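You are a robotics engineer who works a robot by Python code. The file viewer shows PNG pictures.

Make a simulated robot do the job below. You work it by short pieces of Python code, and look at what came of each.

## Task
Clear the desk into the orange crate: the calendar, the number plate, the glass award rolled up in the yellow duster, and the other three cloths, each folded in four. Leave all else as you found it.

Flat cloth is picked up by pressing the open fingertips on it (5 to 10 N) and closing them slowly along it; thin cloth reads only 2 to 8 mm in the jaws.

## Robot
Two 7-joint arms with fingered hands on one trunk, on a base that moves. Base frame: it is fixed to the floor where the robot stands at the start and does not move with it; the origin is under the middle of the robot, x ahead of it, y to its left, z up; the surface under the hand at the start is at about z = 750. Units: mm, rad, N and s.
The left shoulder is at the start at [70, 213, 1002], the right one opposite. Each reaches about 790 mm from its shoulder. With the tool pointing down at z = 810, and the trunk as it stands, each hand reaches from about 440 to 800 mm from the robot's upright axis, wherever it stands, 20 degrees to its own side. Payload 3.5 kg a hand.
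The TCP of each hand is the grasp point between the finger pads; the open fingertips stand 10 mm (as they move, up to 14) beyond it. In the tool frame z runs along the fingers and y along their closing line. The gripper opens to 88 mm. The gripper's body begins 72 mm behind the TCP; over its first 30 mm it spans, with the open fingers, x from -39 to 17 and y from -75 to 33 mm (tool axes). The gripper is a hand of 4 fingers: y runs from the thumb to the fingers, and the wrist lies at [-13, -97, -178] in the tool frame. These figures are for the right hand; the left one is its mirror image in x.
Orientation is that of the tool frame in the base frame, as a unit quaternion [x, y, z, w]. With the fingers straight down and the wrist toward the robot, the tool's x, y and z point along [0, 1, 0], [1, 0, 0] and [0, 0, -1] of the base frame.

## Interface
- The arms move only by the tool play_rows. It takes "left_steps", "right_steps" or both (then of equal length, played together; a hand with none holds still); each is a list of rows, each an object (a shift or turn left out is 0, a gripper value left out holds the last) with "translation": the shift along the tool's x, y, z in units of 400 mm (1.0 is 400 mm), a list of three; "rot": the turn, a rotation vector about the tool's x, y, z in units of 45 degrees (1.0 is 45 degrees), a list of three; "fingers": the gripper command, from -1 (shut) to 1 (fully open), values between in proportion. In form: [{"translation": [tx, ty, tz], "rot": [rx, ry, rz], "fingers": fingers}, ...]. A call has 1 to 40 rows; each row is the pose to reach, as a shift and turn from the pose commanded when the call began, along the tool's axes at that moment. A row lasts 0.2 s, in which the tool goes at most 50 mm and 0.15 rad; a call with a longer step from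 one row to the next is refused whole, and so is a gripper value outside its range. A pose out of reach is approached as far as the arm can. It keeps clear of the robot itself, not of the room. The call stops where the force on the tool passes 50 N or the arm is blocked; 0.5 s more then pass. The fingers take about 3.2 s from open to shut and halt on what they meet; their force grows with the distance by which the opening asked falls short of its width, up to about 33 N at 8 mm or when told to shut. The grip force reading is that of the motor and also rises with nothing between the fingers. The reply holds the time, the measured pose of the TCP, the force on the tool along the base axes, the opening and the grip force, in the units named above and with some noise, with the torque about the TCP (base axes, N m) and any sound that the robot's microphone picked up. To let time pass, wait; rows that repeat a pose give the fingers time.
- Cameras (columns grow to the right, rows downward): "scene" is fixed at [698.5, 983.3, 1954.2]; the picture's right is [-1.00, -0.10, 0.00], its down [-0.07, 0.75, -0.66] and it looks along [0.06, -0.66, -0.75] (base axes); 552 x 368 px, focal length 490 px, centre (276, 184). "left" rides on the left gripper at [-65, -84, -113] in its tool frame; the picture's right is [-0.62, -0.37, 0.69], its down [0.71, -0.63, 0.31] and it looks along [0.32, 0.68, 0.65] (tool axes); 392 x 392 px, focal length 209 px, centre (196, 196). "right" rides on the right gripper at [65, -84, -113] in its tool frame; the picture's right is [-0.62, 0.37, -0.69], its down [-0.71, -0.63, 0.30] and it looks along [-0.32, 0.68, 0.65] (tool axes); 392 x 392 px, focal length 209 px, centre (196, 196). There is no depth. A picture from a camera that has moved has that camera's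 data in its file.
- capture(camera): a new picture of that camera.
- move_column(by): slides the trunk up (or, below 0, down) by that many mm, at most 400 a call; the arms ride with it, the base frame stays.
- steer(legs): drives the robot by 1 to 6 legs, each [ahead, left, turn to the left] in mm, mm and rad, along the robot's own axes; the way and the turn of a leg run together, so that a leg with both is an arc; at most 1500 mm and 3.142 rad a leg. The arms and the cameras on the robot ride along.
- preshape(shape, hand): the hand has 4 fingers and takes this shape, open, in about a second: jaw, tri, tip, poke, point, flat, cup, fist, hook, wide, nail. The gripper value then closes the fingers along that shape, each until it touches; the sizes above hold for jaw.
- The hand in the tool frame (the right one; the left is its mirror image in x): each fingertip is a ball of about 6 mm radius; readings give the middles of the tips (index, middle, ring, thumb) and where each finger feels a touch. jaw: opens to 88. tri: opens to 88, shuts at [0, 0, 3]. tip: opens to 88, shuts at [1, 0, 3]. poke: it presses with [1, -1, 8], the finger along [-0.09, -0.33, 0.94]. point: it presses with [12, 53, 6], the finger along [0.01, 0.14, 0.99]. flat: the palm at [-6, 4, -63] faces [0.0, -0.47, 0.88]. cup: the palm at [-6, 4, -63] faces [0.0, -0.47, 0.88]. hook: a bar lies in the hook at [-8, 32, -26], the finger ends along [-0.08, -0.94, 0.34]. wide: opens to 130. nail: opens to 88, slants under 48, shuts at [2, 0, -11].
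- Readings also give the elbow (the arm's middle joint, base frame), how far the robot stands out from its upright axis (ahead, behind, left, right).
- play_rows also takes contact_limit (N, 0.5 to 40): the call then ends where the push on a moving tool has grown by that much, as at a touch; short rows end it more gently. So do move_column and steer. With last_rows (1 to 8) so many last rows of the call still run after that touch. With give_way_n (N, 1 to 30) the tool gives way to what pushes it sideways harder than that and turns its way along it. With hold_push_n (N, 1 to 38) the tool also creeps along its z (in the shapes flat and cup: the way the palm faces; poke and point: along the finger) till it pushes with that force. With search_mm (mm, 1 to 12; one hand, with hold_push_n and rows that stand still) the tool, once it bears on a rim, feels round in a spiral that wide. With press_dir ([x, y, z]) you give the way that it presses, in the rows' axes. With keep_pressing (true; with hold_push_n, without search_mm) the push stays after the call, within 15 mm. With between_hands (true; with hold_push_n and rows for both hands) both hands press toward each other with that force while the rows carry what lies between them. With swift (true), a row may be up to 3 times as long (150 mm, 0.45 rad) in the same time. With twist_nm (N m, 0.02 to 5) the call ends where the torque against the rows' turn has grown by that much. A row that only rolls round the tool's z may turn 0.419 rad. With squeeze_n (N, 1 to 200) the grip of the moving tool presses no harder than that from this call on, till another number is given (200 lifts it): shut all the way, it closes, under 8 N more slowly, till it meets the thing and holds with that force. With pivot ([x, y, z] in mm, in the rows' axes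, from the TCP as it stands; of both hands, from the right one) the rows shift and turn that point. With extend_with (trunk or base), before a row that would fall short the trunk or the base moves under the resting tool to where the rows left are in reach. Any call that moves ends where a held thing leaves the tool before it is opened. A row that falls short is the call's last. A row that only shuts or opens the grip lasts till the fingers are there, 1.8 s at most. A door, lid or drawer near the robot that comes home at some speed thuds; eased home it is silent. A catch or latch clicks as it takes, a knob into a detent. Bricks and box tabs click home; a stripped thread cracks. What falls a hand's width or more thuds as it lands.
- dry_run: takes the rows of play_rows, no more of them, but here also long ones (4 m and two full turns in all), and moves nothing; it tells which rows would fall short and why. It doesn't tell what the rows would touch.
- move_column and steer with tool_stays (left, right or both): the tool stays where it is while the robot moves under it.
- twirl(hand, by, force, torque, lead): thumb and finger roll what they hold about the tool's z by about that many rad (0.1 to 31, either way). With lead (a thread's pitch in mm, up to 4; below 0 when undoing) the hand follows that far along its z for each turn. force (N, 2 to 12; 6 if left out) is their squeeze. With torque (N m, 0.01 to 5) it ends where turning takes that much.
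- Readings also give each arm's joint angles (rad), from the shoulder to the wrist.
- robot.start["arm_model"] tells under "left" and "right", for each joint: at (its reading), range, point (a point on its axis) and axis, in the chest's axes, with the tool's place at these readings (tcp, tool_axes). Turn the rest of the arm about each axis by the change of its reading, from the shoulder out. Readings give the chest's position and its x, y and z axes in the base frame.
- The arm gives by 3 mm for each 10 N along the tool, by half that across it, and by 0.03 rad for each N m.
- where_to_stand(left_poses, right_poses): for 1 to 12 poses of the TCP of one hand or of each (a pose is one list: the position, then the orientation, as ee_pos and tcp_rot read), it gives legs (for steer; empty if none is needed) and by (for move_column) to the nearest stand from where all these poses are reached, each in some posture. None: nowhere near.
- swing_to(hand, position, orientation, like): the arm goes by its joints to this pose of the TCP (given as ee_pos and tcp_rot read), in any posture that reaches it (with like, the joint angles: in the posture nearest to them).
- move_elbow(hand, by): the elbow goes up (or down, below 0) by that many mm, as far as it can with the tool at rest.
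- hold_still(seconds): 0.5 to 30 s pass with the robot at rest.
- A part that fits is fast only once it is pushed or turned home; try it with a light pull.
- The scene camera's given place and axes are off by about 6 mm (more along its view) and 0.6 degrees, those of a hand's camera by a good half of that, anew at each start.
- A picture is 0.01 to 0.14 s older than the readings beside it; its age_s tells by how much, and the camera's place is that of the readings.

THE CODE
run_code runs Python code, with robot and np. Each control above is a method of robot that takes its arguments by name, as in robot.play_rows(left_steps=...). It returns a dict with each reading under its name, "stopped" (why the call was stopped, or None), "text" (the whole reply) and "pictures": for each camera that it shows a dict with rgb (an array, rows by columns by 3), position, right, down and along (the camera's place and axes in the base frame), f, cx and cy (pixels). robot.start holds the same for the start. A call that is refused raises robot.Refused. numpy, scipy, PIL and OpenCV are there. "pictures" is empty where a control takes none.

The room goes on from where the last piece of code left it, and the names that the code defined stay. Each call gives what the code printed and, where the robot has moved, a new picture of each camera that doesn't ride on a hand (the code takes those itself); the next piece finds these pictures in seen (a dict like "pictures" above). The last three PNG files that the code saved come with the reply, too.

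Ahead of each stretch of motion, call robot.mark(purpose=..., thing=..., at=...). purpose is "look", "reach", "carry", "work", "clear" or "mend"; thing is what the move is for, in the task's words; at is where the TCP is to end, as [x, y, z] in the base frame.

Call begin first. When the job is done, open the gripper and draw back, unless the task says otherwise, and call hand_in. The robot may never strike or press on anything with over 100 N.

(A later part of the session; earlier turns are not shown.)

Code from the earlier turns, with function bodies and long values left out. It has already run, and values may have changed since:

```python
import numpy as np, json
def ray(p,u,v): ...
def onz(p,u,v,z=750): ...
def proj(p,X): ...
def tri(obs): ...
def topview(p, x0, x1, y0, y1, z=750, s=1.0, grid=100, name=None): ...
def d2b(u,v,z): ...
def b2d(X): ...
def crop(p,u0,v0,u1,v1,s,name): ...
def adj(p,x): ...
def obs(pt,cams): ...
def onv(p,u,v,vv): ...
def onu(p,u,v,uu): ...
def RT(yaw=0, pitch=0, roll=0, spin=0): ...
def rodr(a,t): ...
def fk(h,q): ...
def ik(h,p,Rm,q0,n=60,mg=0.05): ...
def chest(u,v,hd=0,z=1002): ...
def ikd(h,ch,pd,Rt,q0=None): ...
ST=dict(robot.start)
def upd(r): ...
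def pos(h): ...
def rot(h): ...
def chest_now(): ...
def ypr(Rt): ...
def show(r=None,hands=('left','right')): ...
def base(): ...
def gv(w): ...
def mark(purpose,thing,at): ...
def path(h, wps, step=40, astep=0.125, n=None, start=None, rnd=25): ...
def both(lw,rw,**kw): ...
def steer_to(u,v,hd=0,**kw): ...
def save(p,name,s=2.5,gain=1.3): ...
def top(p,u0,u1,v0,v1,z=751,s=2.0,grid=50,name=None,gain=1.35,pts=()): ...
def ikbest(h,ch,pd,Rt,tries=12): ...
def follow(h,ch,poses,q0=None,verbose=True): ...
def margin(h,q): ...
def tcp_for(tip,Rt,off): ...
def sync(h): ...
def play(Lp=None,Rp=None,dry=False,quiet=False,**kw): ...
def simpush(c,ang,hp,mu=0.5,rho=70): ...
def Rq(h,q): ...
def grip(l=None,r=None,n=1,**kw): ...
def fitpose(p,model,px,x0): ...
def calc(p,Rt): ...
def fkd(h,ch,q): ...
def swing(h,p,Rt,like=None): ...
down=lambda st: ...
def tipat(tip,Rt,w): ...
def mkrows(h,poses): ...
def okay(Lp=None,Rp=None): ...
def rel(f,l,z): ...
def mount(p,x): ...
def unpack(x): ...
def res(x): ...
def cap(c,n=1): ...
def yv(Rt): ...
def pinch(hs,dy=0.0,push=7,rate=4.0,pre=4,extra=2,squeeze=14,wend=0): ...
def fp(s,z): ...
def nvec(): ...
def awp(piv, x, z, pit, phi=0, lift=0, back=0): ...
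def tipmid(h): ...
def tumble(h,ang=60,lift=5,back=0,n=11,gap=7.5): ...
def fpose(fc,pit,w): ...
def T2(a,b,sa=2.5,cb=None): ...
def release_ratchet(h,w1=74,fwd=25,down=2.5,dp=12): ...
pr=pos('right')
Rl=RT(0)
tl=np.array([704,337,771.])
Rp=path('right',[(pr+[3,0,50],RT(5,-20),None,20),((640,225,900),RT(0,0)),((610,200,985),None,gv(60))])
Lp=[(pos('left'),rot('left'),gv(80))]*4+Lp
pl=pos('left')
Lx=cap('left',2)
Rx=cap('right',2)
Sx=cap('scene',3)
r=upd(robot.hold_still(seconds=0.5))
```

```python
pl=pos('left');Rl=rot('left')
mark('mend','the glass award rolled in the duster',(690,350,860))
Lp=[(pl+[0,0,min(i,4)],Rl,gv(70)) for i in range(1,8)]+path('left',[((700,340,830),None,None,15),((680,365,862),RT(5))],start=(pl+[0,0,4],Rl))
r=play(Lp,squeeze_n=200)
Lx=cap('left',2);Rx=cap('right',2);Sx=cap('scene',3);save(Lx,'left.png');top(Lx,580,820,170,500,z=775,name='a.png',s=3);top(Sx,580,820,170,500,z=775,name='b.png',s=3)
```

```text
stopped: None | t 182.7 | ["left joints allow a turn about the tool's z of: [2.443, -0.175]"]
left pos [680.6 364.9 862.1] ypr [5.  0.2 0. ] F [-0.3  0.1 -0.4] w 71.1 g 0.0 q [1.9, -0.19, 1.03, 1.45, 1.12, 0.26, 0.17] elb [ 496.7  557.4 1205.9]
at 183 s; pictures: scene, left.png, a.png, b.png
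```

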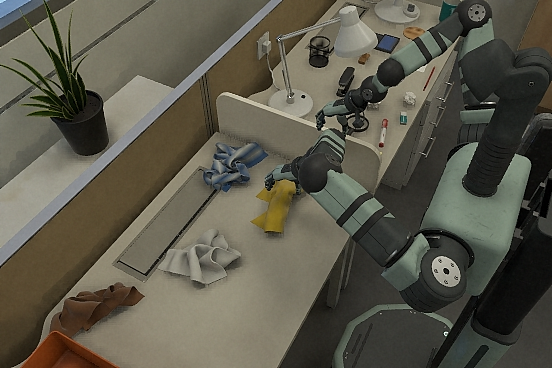

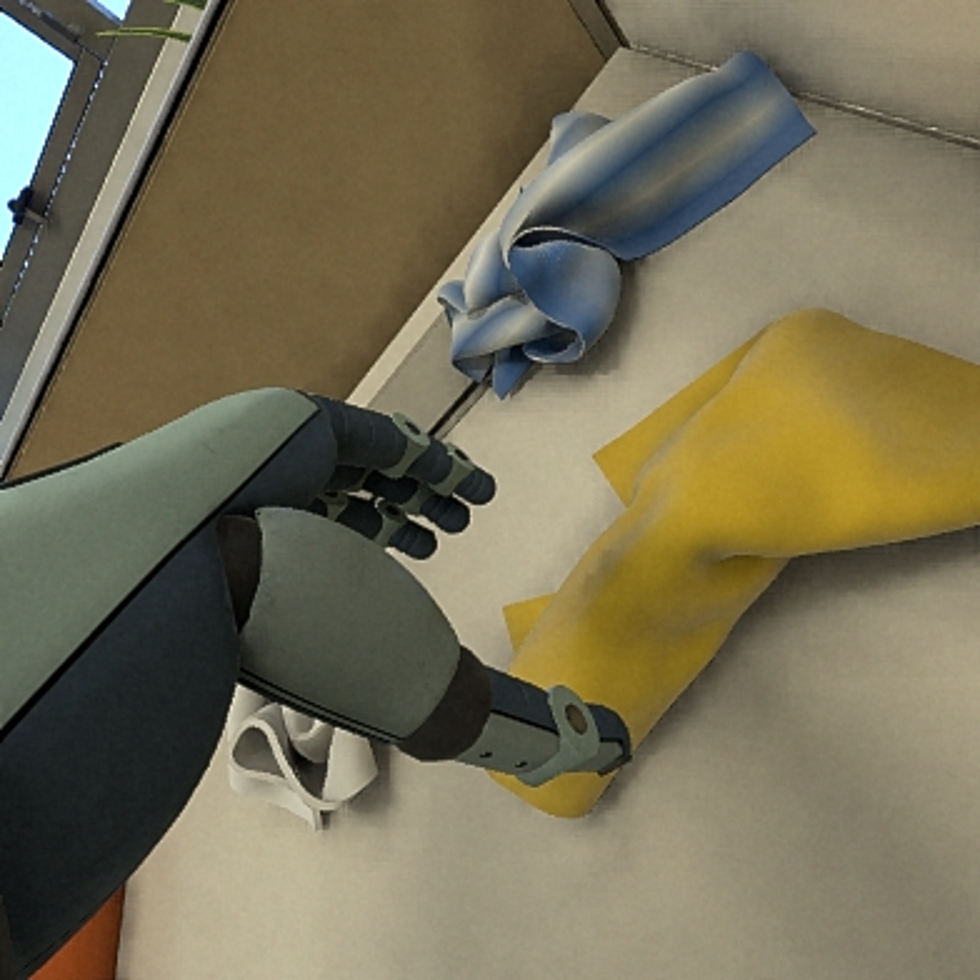

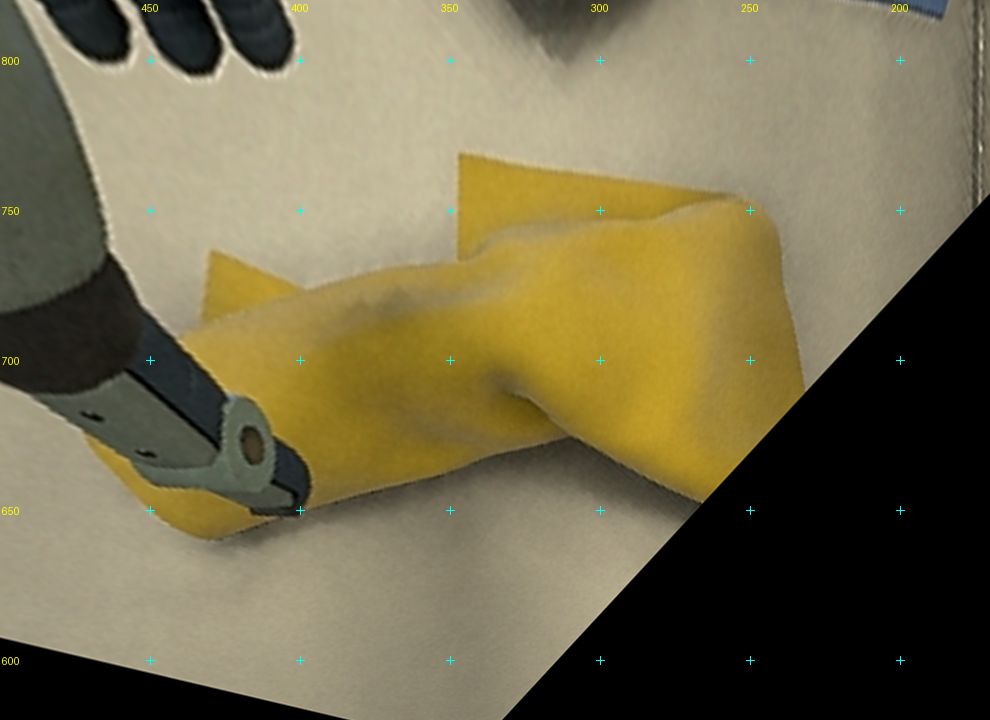

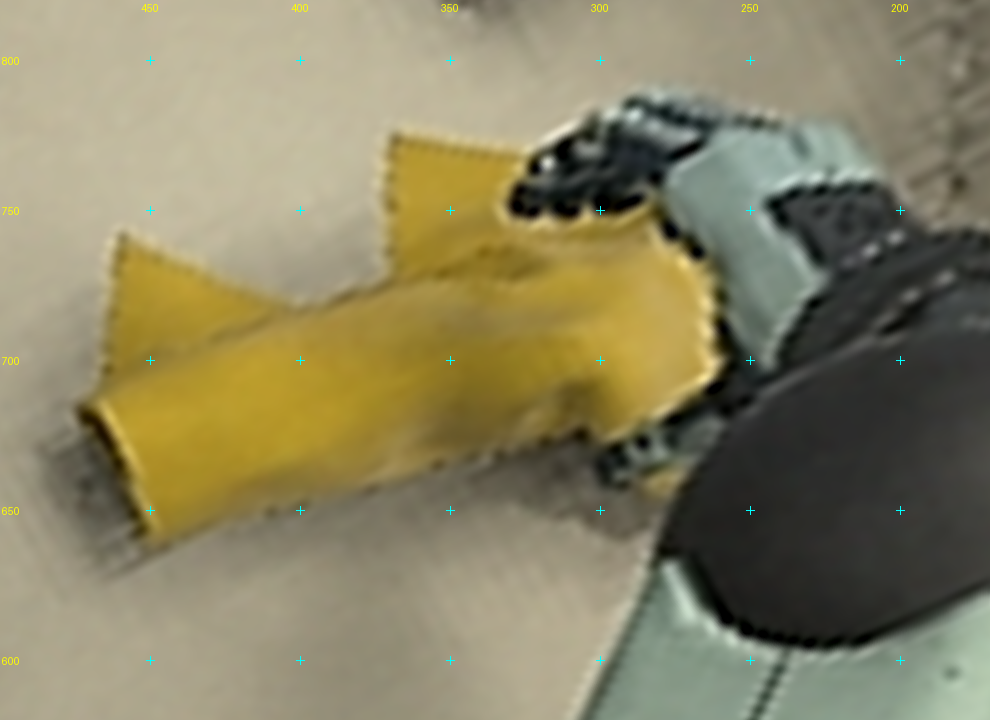

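```python
def topx(p,u,v,z): return proj(p,d2b(u,v,z))
for n,s,l in [('CL',(741,459),(502,606)),('CR',(776,370),(593,456))]:
    X,e=tri([(Sx,*topx(Sx,*s,775)),(Lx,l[0]/2.5,l[1]/2.5)]);print(n,b2d(X),e)
top(Lx,600,840,200,520,z=751,name='a.png',s=3);top(Sx,600,840,200,520,z=751,name='b.png',s=3);save(Rx,'right.png')
```

```text
CL [751.3 444.8 752.5] [array([-0.2, -0.3]), array([0.4, 0.7])]
CR [787.2 353.1 751.1] [array([-0.1, -0.2]), array([0.2, 0.5])]
at 183 s; pictures: a.png, b.png, right.png
```

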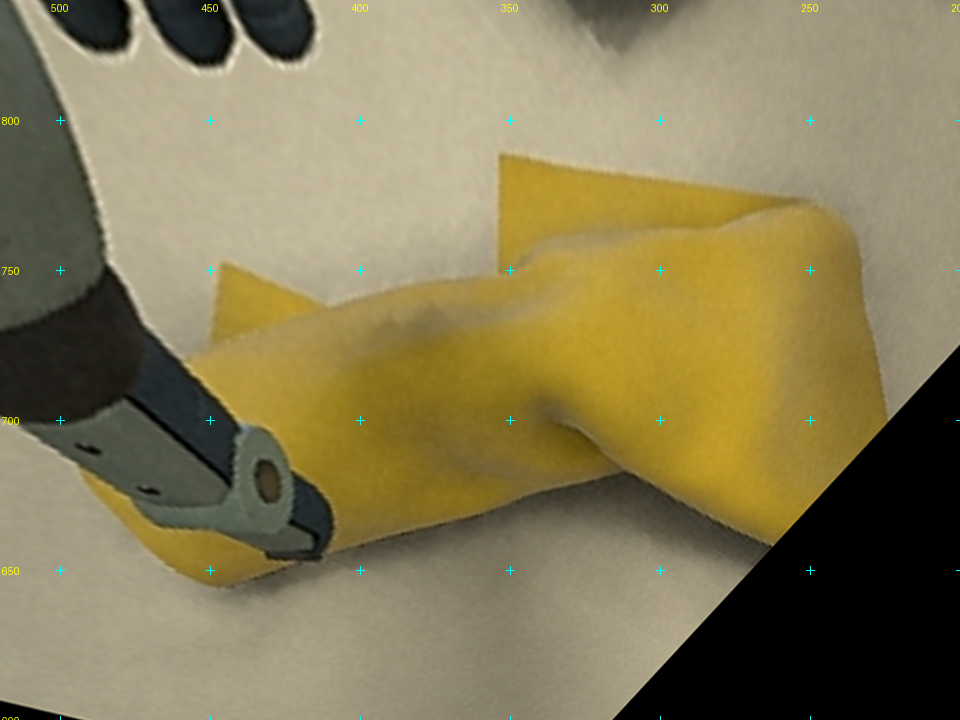

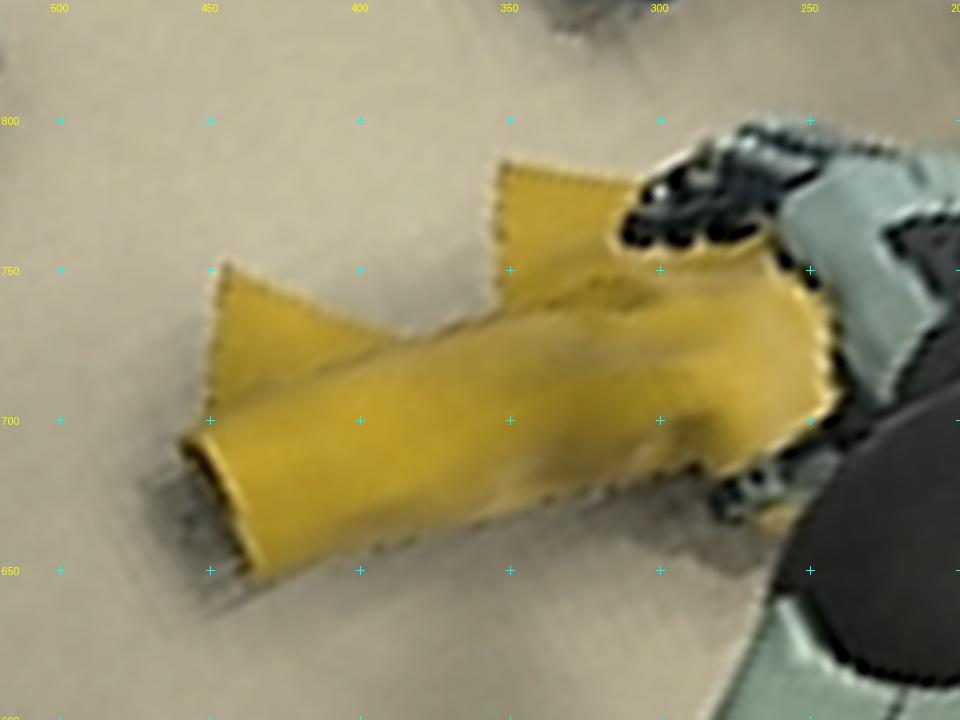

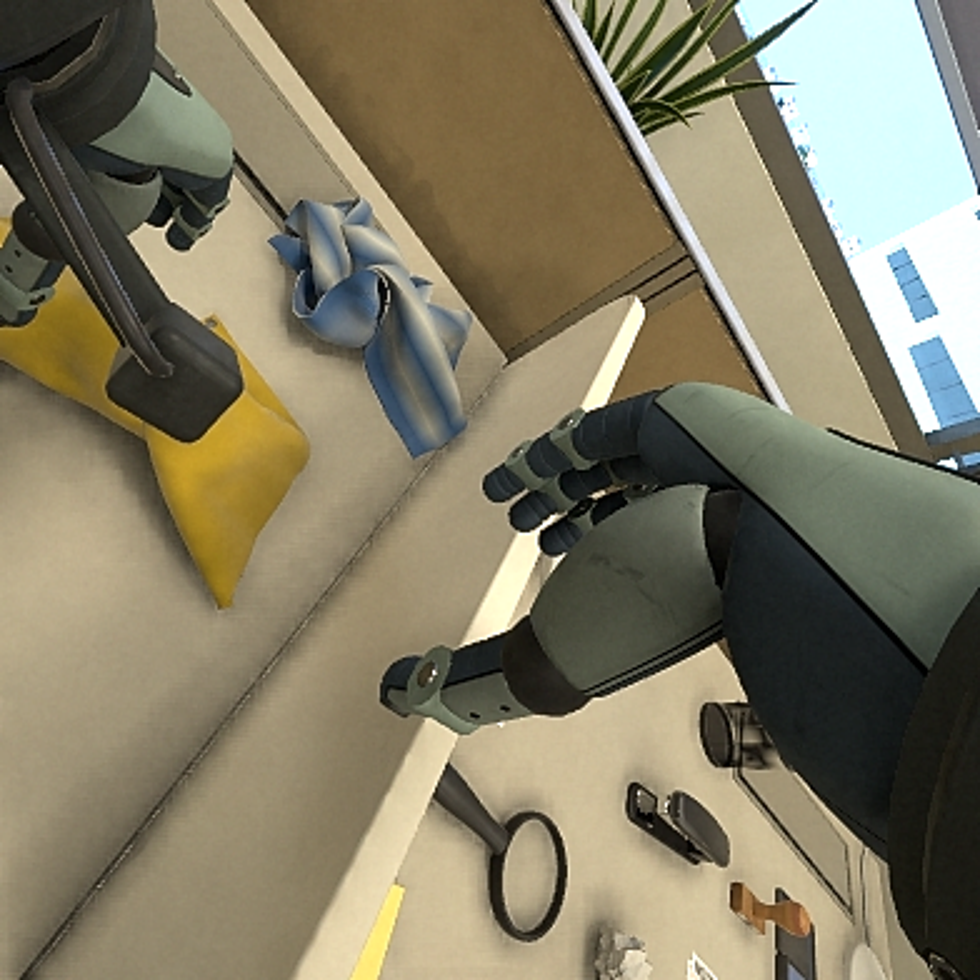

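```python
Lp,Rp=both([((610,580,900),RT(-55),gv(54))],[((620,235,920),RT(0),gv(60)),((645,245,850),None)])
if okay(Lp,Rp):
    mark('mend','the yellow duster',(645,245,850))
    r=play(Lp,Rp)
    Lx=cap('left',2);Rx=cap('right',2);Sx=cap('scene',3);save(Rx,'right.png');crop(Lx,170,20,310,205,6,'a.png');top(Rx,580,820,170,500,z=765,name='b.png',s=3)
```

```text
dry 10 every row is in reach
left fingertips at the last pose, as now bent (base frame): [[792.0, 254.0, 897.0], [805.0, 257.0, 896.0], [819.0, 260.0, 900.0], [780.0, 337.0, 897.0]]
right fingertips at the last pose, as now bent (base frame): [[725.0, -36.0, 847.0], [719.0, -49.0, 847.0], [714.0, -62.0, 849.0], [656.0, -12.0, 847.0]]
stopped: None | t 185.8 | ["left joints allow a turn about the tool's z of: [2.618, -4.712]", "right joints allow a turn about the tool's z of: [3.491, -3.665]"]
left pos [610.5 580.  900.1] ypr [-54.9  -0.   -0.2] F [-0.4 -0.2 -0.4] w 55.3 g 0.0 q [2.18, 0.89, 0.76, 2.08, 0.48, -0.07, -1.38] elb [ 398.1  853.4 1227. ]
right pos [645.6 244.9 850.4] ypr [-0.3 -0.1 -0.1] F [ 0.2  0.5 -0.2] w 61.5 g 0.1 q [2.17, 0.48, 0.56, 2.1, 0.62, 0.49, -0.18] elb [ 457.7   88.8 1259.9]
at 186 s; pictures: scene, right.png, a.png, b.png
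```

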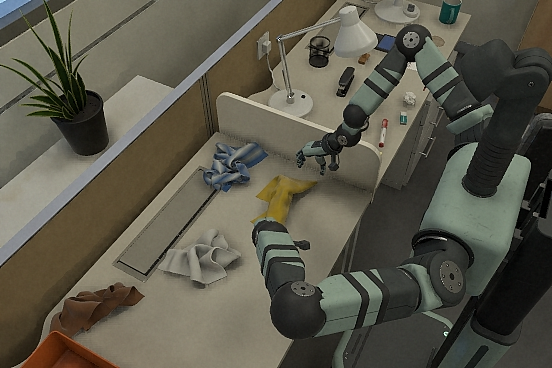

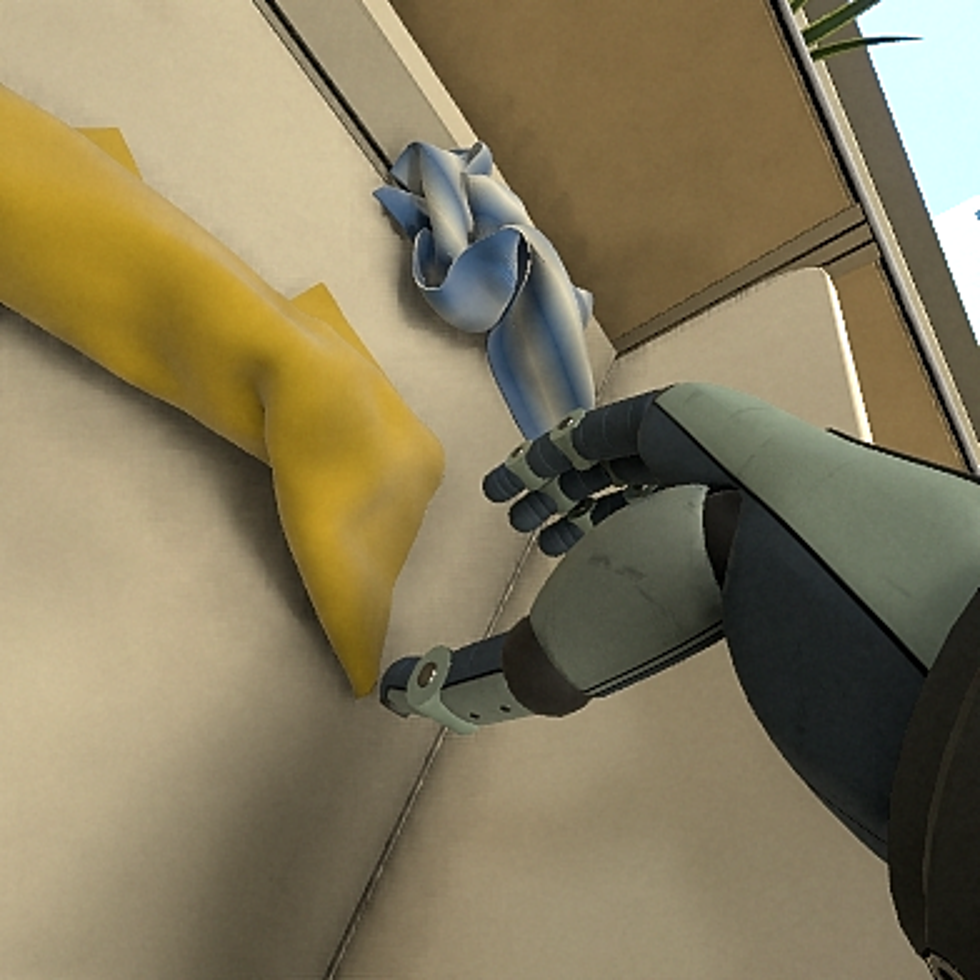

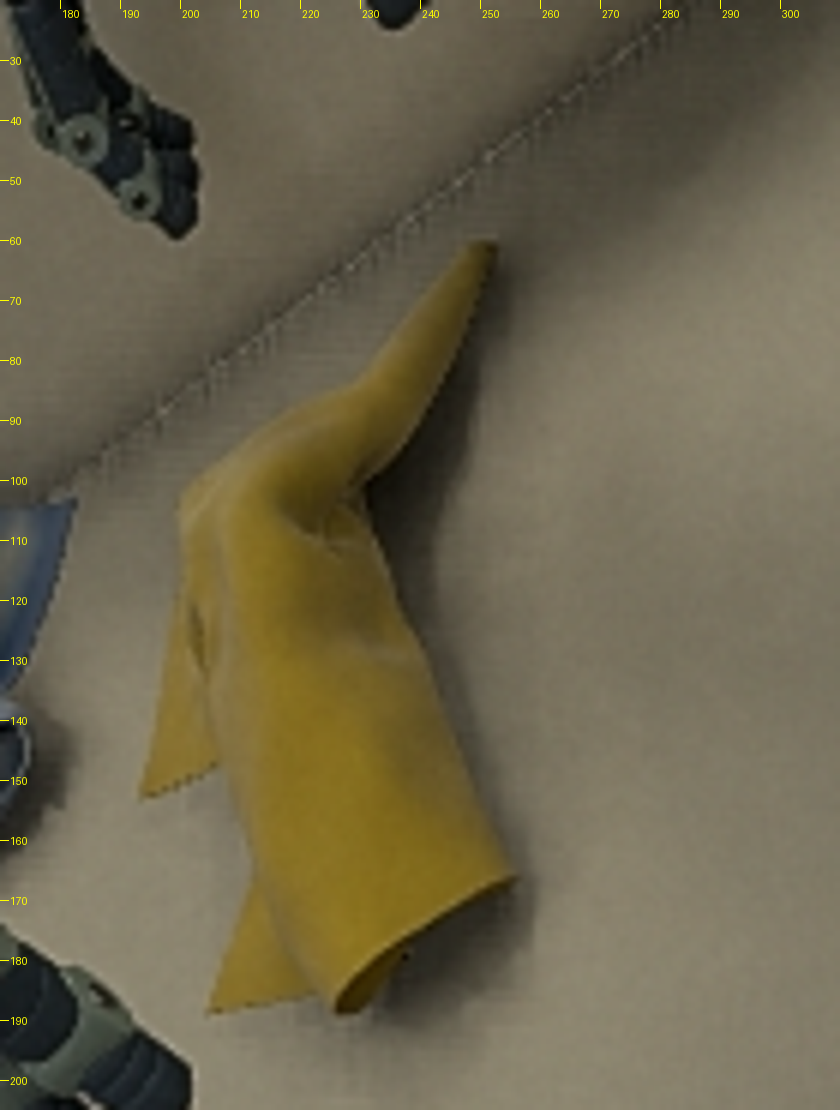

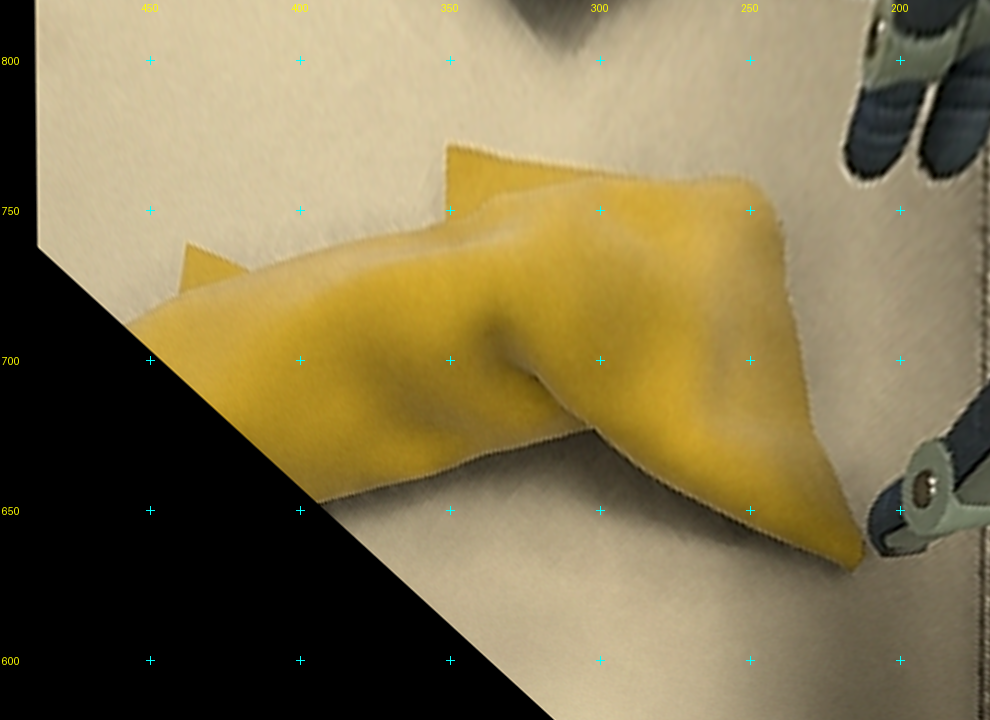

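```python
import inspect,time
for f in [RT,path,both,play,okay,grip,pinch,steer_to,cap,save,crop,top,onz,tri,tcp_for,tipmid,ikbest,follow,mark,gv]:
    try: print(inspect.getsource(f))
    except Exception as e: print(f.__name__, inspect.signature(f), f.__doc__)
Sx=cap('scene');Lx=cap('left');Rx=cap('right')
save(Sx,'s.png');save(Lx,'l.png');save(Rx,'r.png')
show()
```

```text
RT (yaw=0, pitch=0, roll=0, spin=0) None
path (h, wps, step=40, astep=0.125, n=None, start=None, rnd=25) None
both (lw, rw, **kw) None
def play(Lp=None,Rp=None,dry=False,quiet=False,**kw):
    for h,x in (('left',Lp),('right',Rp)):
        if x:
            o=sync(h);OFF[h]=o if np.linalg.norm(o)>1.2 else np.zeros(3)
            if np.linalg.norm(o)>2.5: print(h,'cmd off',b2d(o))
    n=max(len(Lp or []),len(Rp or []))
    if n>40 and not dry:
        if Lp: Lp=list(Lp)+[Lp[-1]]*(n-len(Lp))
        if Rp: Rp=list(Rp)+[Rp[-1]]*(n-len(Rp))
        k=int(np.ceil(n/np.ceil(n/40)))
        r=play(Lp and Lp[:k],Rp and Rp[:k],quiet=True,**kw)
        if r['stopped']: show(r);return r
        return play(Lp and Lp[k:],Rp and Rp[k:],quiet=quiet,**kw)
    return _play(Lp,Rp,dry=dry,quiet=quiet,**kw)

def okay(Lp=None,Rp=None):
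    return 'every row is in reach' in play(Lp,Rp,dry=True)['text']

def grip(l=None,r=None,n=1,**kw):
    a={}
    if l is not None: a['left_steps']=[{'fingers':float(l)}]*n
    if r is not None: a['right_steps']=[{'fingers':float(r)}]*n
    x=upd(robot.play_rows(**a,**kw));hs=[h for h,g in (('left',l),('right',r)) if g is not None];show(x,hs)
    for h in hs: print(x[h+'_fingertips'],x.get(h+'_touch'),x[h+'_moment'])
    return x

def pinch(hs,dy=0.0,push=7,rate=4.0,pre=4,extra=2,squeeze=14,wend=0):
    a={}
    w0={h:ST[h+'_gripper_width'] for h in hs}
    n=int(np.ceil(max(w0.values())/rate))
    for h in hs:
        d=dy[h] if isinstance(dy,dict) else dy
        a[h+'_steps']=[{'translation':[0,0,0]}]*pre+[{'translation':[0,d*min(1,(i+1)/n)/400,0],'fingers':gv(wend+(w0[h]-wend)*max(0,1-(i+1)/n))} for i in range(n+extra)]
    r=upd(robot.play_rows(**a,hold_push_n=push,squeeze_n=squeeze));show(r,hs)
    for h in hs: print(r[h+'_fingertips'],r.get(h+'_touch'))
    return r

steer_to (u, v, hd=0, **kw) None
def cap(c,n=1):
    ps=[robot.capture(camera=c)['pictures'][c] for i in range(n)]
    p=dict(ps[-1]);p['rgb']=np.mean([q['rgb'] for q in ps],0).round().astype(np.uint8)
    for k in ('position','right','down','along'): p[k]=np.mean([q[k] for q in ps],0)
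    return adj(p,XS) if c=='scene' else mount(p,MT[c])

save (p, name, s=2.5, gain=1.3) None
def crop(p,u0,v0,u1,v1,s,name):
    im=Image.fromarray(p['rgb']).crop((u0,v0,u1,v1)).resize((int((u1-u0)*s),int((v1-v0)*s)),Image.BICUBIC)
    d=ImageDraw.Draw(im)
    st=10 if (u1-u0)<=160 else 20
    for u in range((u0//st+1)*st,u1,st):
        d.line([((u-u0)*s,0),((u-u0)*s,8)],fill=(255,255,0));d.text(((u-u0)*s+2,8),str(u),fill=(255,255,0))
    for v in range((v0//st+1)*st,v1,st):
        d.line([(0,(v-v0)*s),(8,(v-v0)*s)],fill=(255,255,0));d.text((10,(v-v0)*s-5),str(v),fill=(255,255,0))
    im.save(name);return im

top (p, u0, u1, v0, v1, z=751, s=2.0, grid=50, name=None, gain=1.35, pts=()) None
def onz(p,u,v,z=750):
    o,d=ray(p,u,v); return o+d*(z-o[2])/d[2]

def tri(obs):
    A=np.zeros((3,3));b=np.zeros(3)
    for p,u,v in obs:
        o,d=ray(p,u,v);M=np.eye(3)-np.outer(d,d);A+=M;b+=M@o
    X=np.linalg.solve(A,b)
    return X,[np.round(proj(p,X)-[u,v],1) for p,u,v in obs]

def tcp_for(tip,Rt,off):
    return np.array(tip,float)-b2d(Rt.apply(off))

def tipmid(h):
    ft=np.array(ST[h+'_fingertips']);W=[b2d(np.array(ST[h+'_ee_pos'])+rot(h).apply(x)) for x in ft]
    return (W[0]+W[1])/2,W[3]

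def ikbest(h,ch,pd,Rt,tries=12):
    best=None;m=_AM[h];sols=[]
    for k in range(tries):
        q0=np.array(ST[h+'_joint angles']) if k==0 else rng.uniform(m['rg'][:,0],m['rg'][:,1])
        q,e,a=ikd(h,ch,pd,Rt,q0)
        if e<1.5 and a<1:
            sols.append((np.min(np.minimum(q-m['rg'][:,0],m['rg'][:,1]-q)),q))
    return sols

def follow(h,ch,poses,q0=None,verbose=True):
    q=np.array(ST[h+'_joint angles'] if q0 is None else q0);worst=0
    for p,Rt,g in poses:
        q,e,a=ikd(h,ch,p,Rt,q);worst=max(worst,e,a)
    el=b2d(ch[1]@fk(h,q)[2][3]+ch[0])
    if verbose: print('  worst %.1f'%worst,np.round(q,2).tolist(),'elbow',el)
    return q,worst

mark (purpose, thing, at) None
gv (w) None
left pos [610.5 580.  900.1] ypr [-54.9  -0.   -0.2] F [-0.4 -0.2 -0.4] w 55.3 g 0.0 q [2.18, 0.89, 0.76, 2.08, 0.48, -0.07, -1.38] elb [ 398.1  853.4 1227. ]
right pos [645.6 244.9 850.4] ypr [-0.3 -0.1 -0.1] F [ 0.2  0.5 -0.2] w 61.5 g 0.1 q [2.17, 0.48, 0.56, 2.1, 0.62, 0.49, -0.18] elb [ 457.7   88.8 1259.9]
at 186 s; pictures: s.png, l.png, r.png
```

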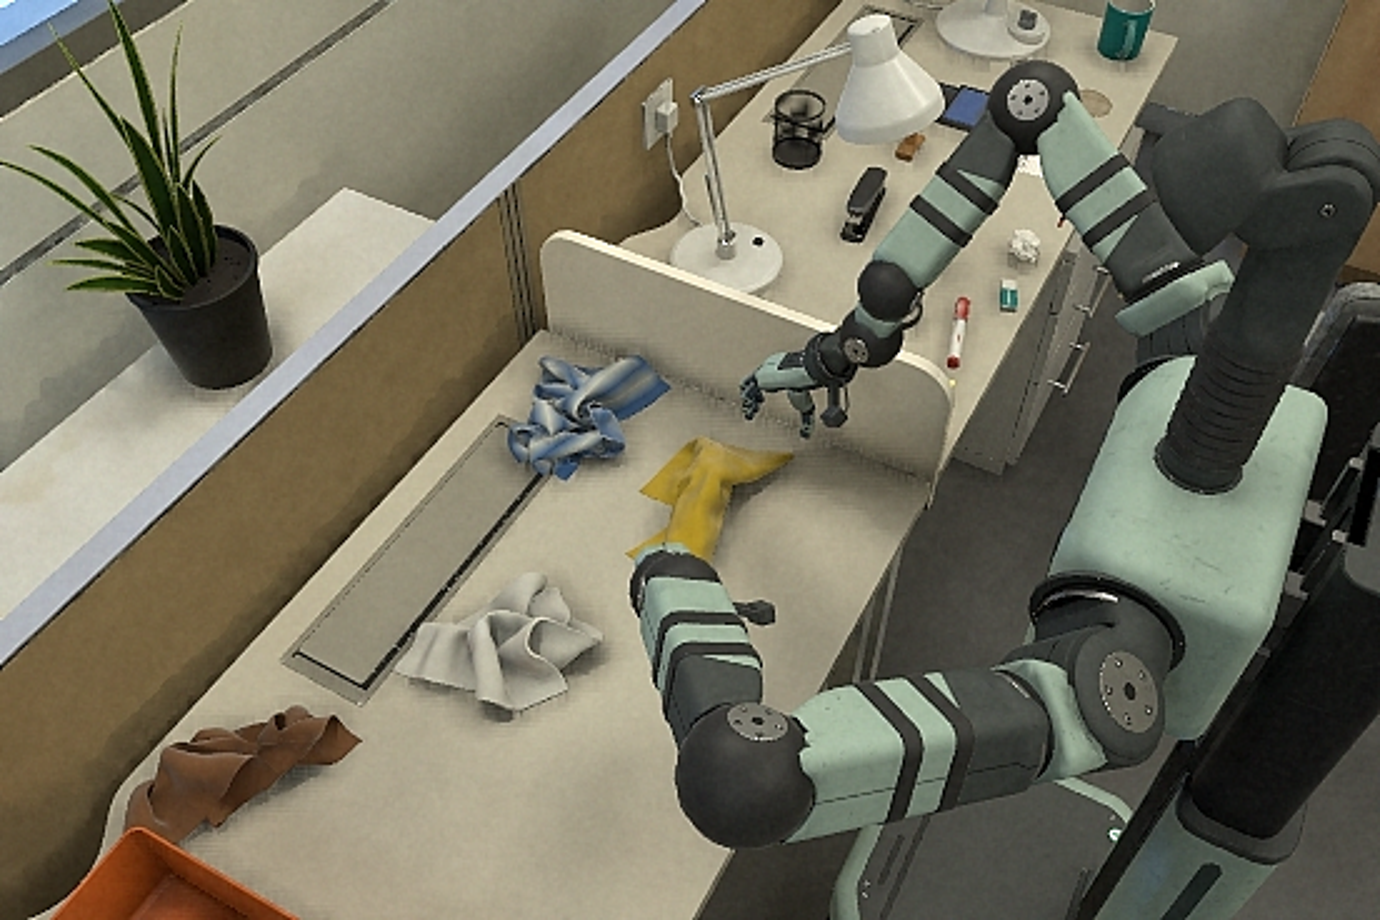

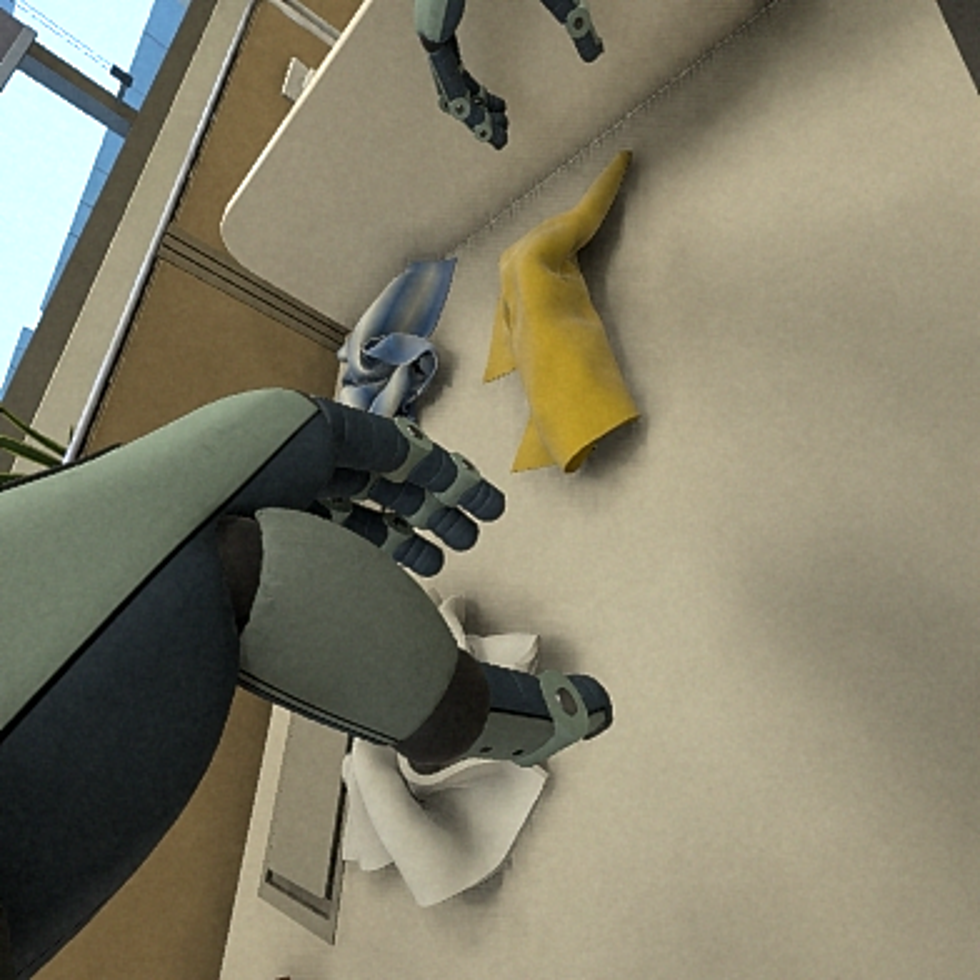

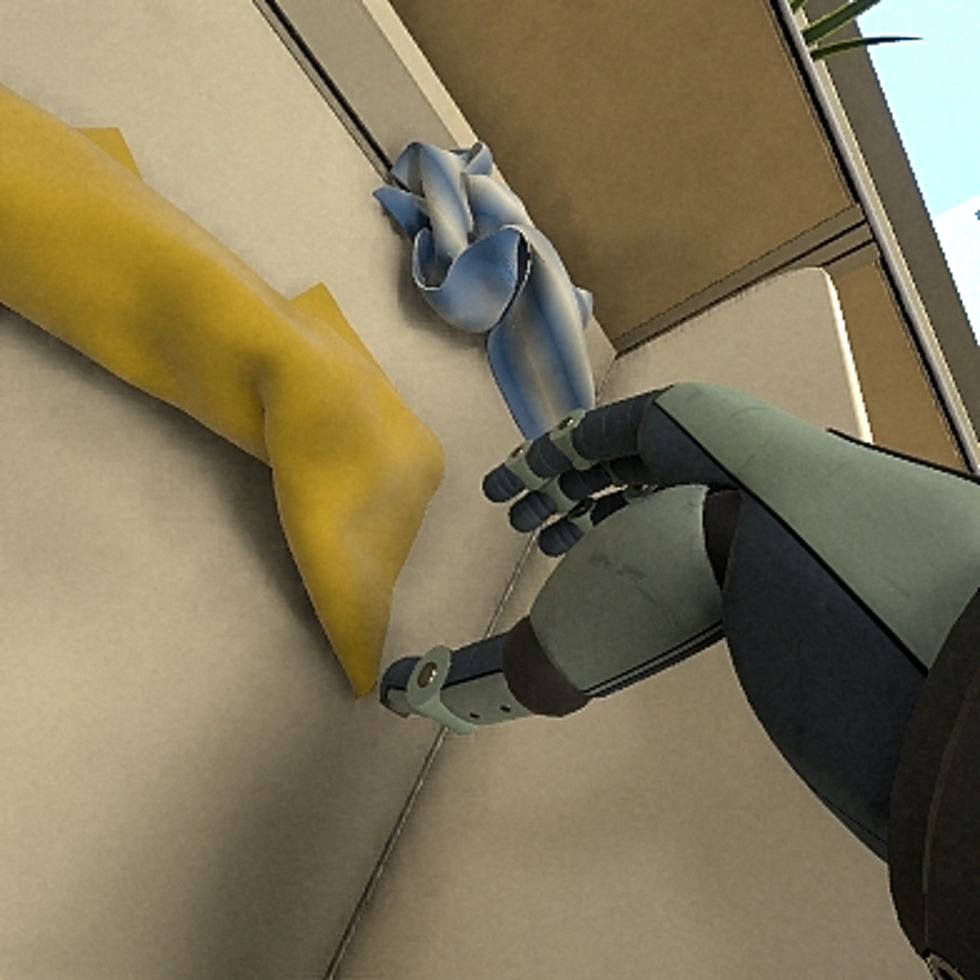

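```python
Sx=cap('scene',4);Lx=cap('left',3);Rx=cap('right',3)
top(Sx,580,860,170,520,z=760,s=2.6,name='s.png')
top(Lx,580,860,170,520,z=760,s=2.6,name='l.png')
top(Rx,580,860,170,520,z=760,s=2.6,name='r.png')
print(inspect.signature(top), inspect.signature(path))
```

```text
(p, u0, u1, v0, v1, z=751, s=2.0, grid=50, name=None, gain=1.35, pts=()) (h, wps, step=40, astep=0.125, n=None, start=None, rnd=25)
at 186 s; pictures: s.png, l.png, r.png
```

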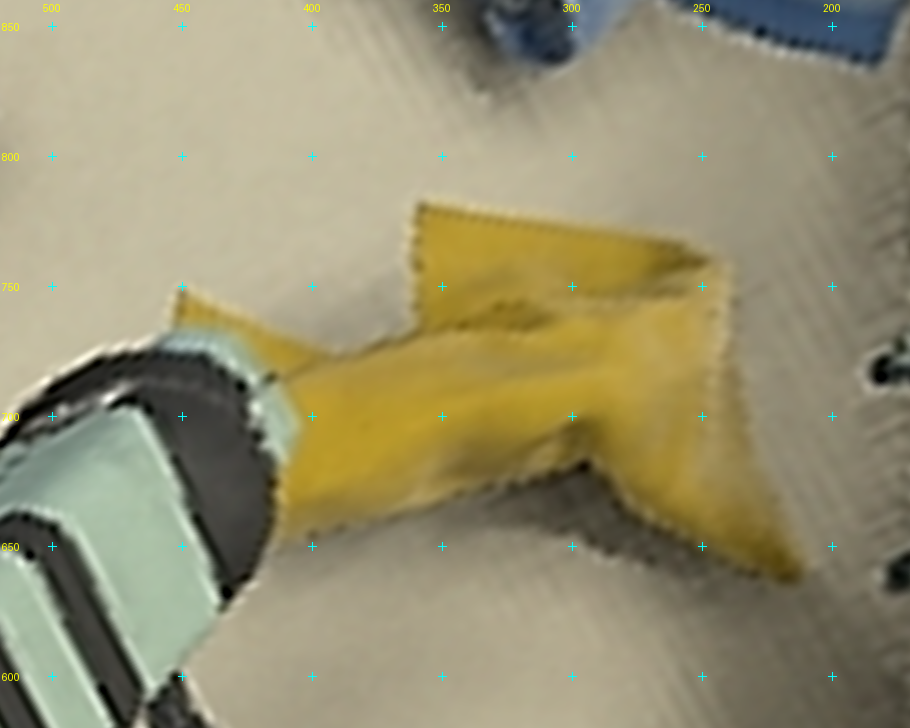

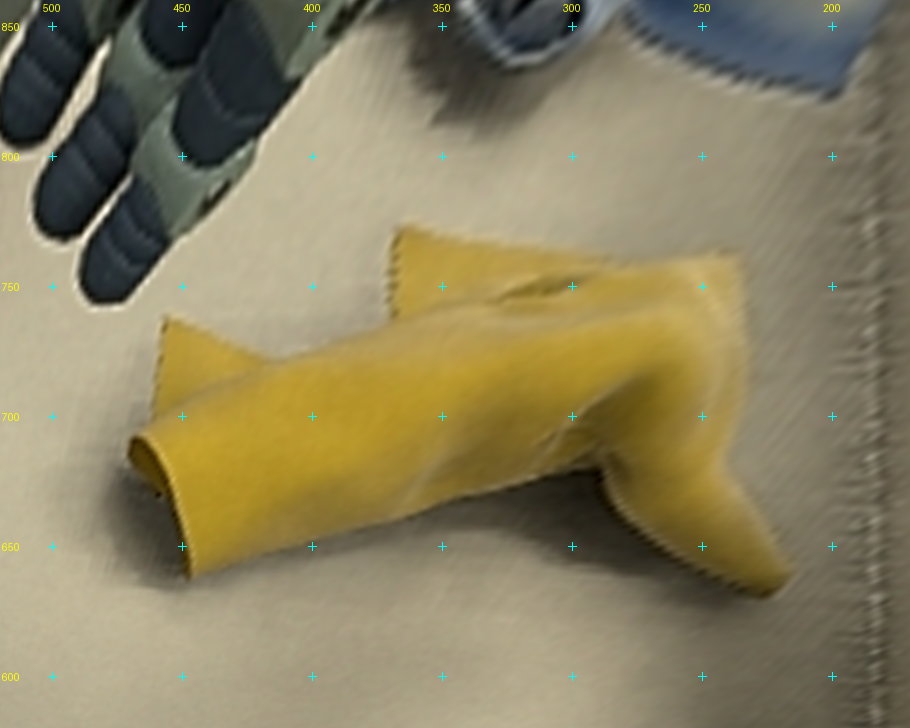

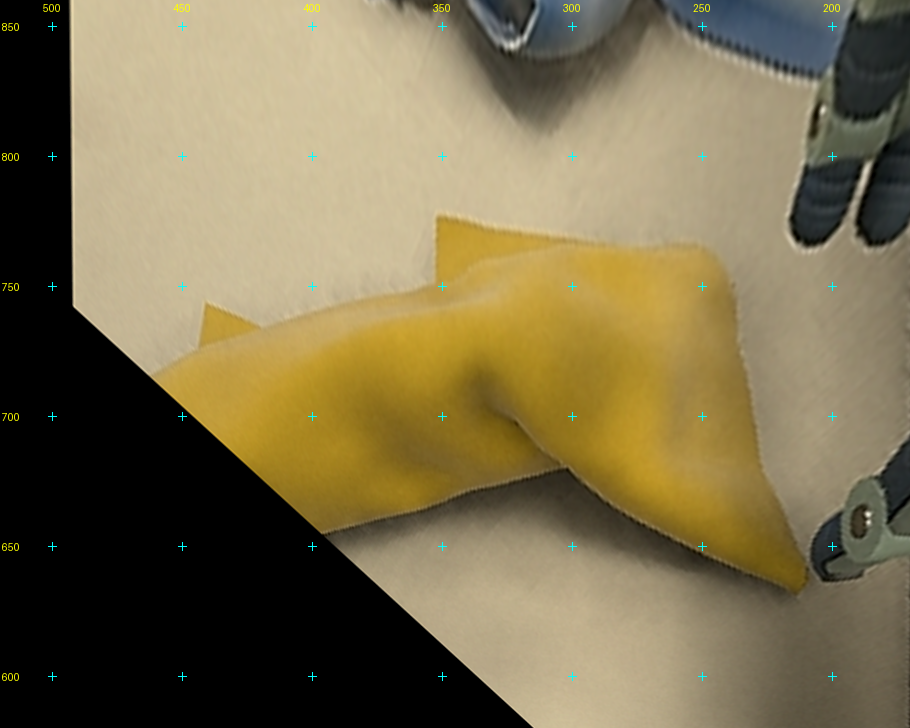

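```python
mark('mend','yellow duster',(664,250,761))
Rp=path('right',[((662,250,800),RT(0),gv(60)),((664,250,765),RT(0),gv(60),15)])
r=play(None,Rp)
Rx=cap('right');save(Rx,'r0.png')
r=pinch(['right'],push=6,squeeze=14)
Rx=cap('right');Lx=cap('left');save(Rx,'r.png');crop(Lx,150,20,310,200,5,'l.png')
```

```text
stopped: None | t 187.2 | ["right joints allow a turn about the tool's z of: [1.92, -4.014]"]
right pos [663.5 249.3 765.1] ypr [-0.4  0.  -0.2] F [ 0.3  0.4 -0.1] w 61.5 g 0.0 q [1.89, 0.41, 0.54, 1.88, 0.48, 0.59, -0.28] elb [ 491.4  106.5 1191.9]
stopped: None | t 195.7 | ["right joints allow a turn about the tool's z of: [1.92, -4.189]"]
right pos [664.8 250.4 758.5] ypr [-0.1  0.5  0.4] F [ 0.2 -0.7  6.4] w 7.6 g 14.2 q [1.87, 0.41, 0.53, 1.87, 0.44, 0.6, -0.3] elb [ 493.2  107.1 1185.9]
[[4.4, 8.5, 3.4], [-9.2, 9.3, 2.0], [-22.9, 5.4, 0.0], [0.8, -3.5, 1.0]] None
at 196 s; pictures: scene, r0.png, r.png, l.png
```

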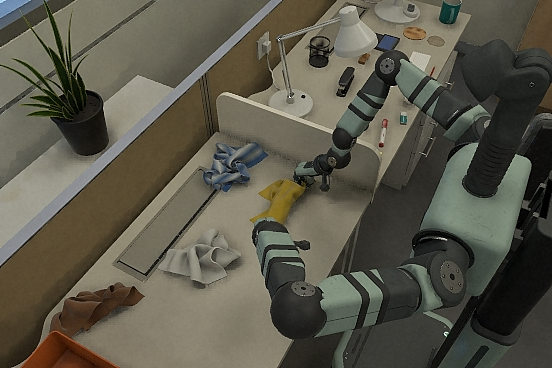

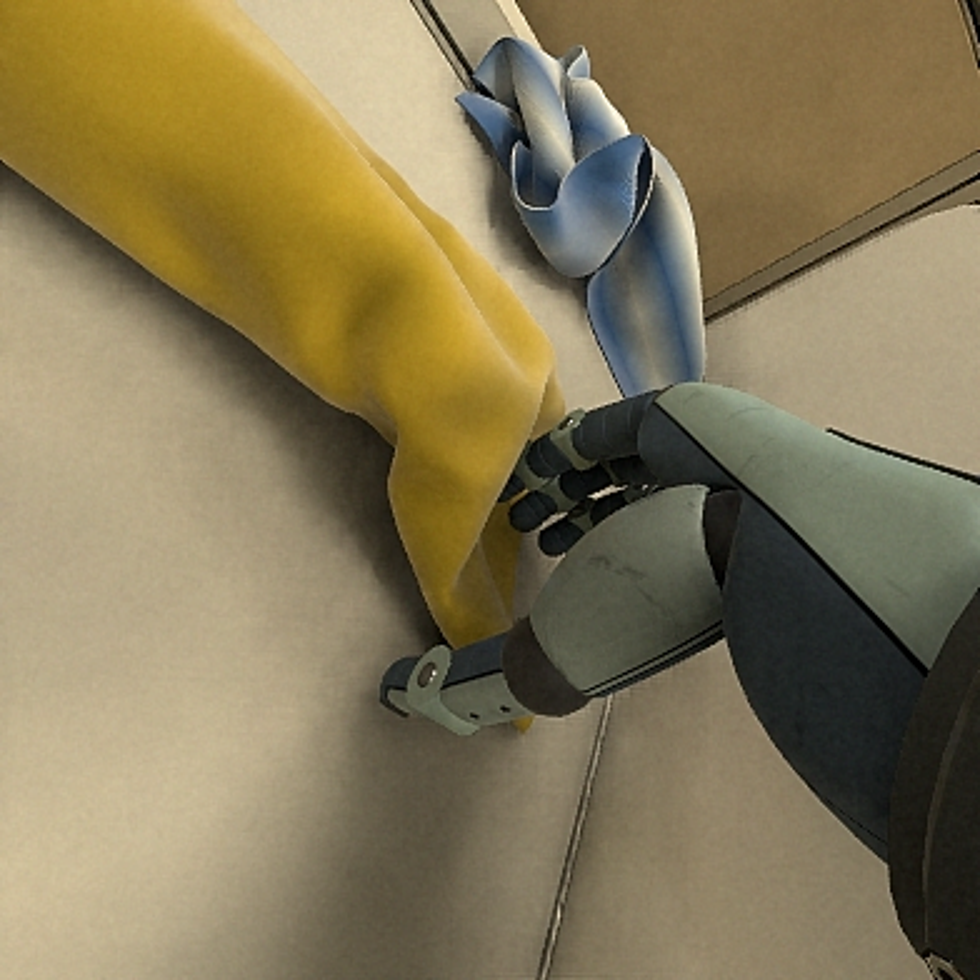

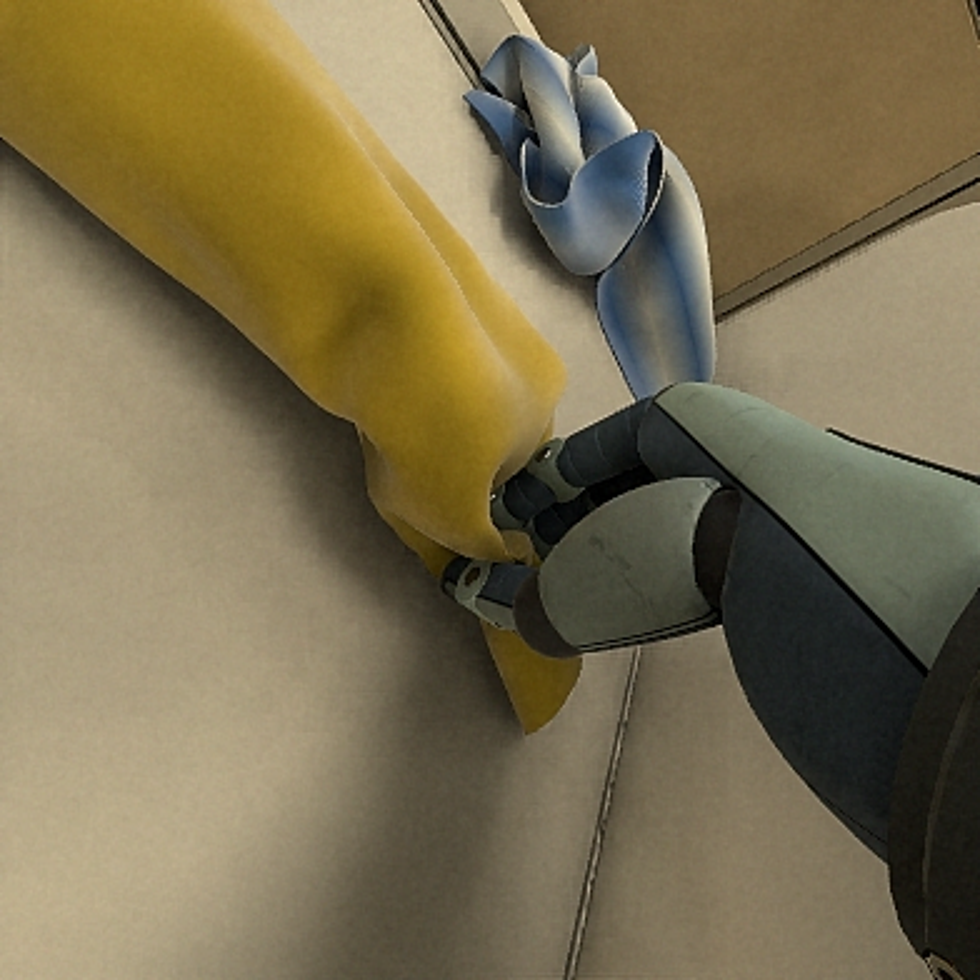

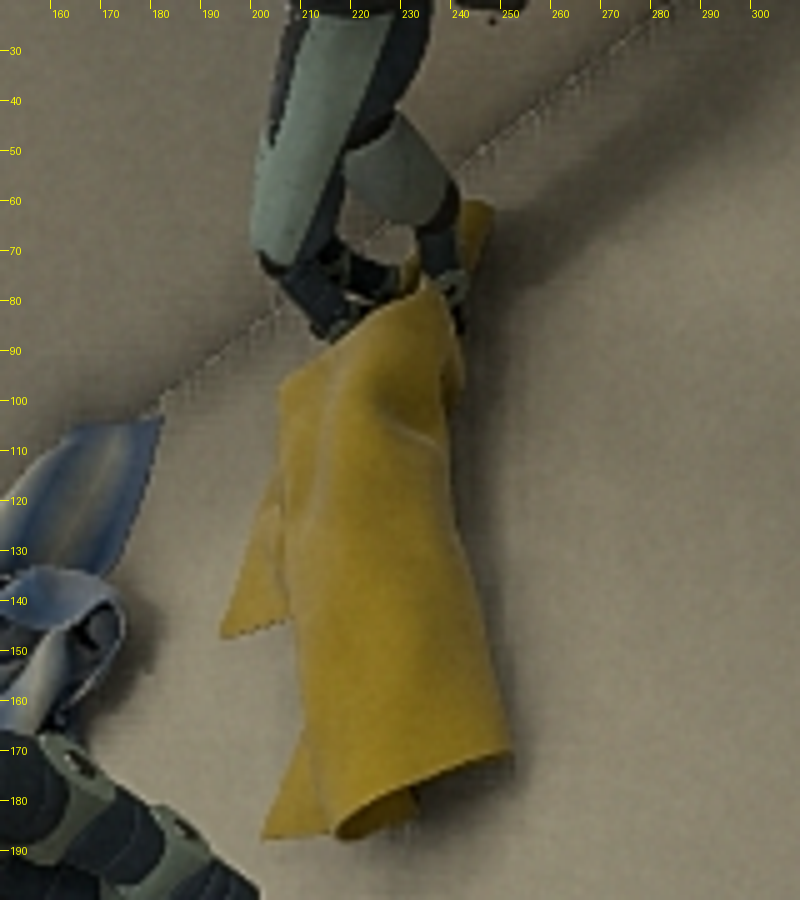

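```python
mark('mend','yellow duster',(715,275,855))
Rp=path('right',[((670,255,790),RT(0),None,12),((715,275,855),RT(0),None,14)])
r=play(None,Rp)
Rx=cap('right');Lx=cap('left');Sx=cap('scene',2);save(Rx,'r.png');crop(Lx,130,0,330,220,4.5,'l.png');crop(Sx,220,110,360,250,6,'s.png')
```

```text
right cmd off [-0.5 -0.  -3.4]
stopped: None | t 198.4 | ["right joints allow a turn about the tool's z of: [1.571, -2.443]"]
right pos [715.  275.6 855. ] ypr [ 0.2 -0.6 -0.4] F [ 0.3  0.8 -2.3] w 3.9 g 14.1 q [2.08, 0.34, 0.63, 1.78, 0.62, 0.3, -0.22] elb [ 480.7  129.1 1246.9]
at 198 s; pictures: scene, r.png, l.png, s.png
```

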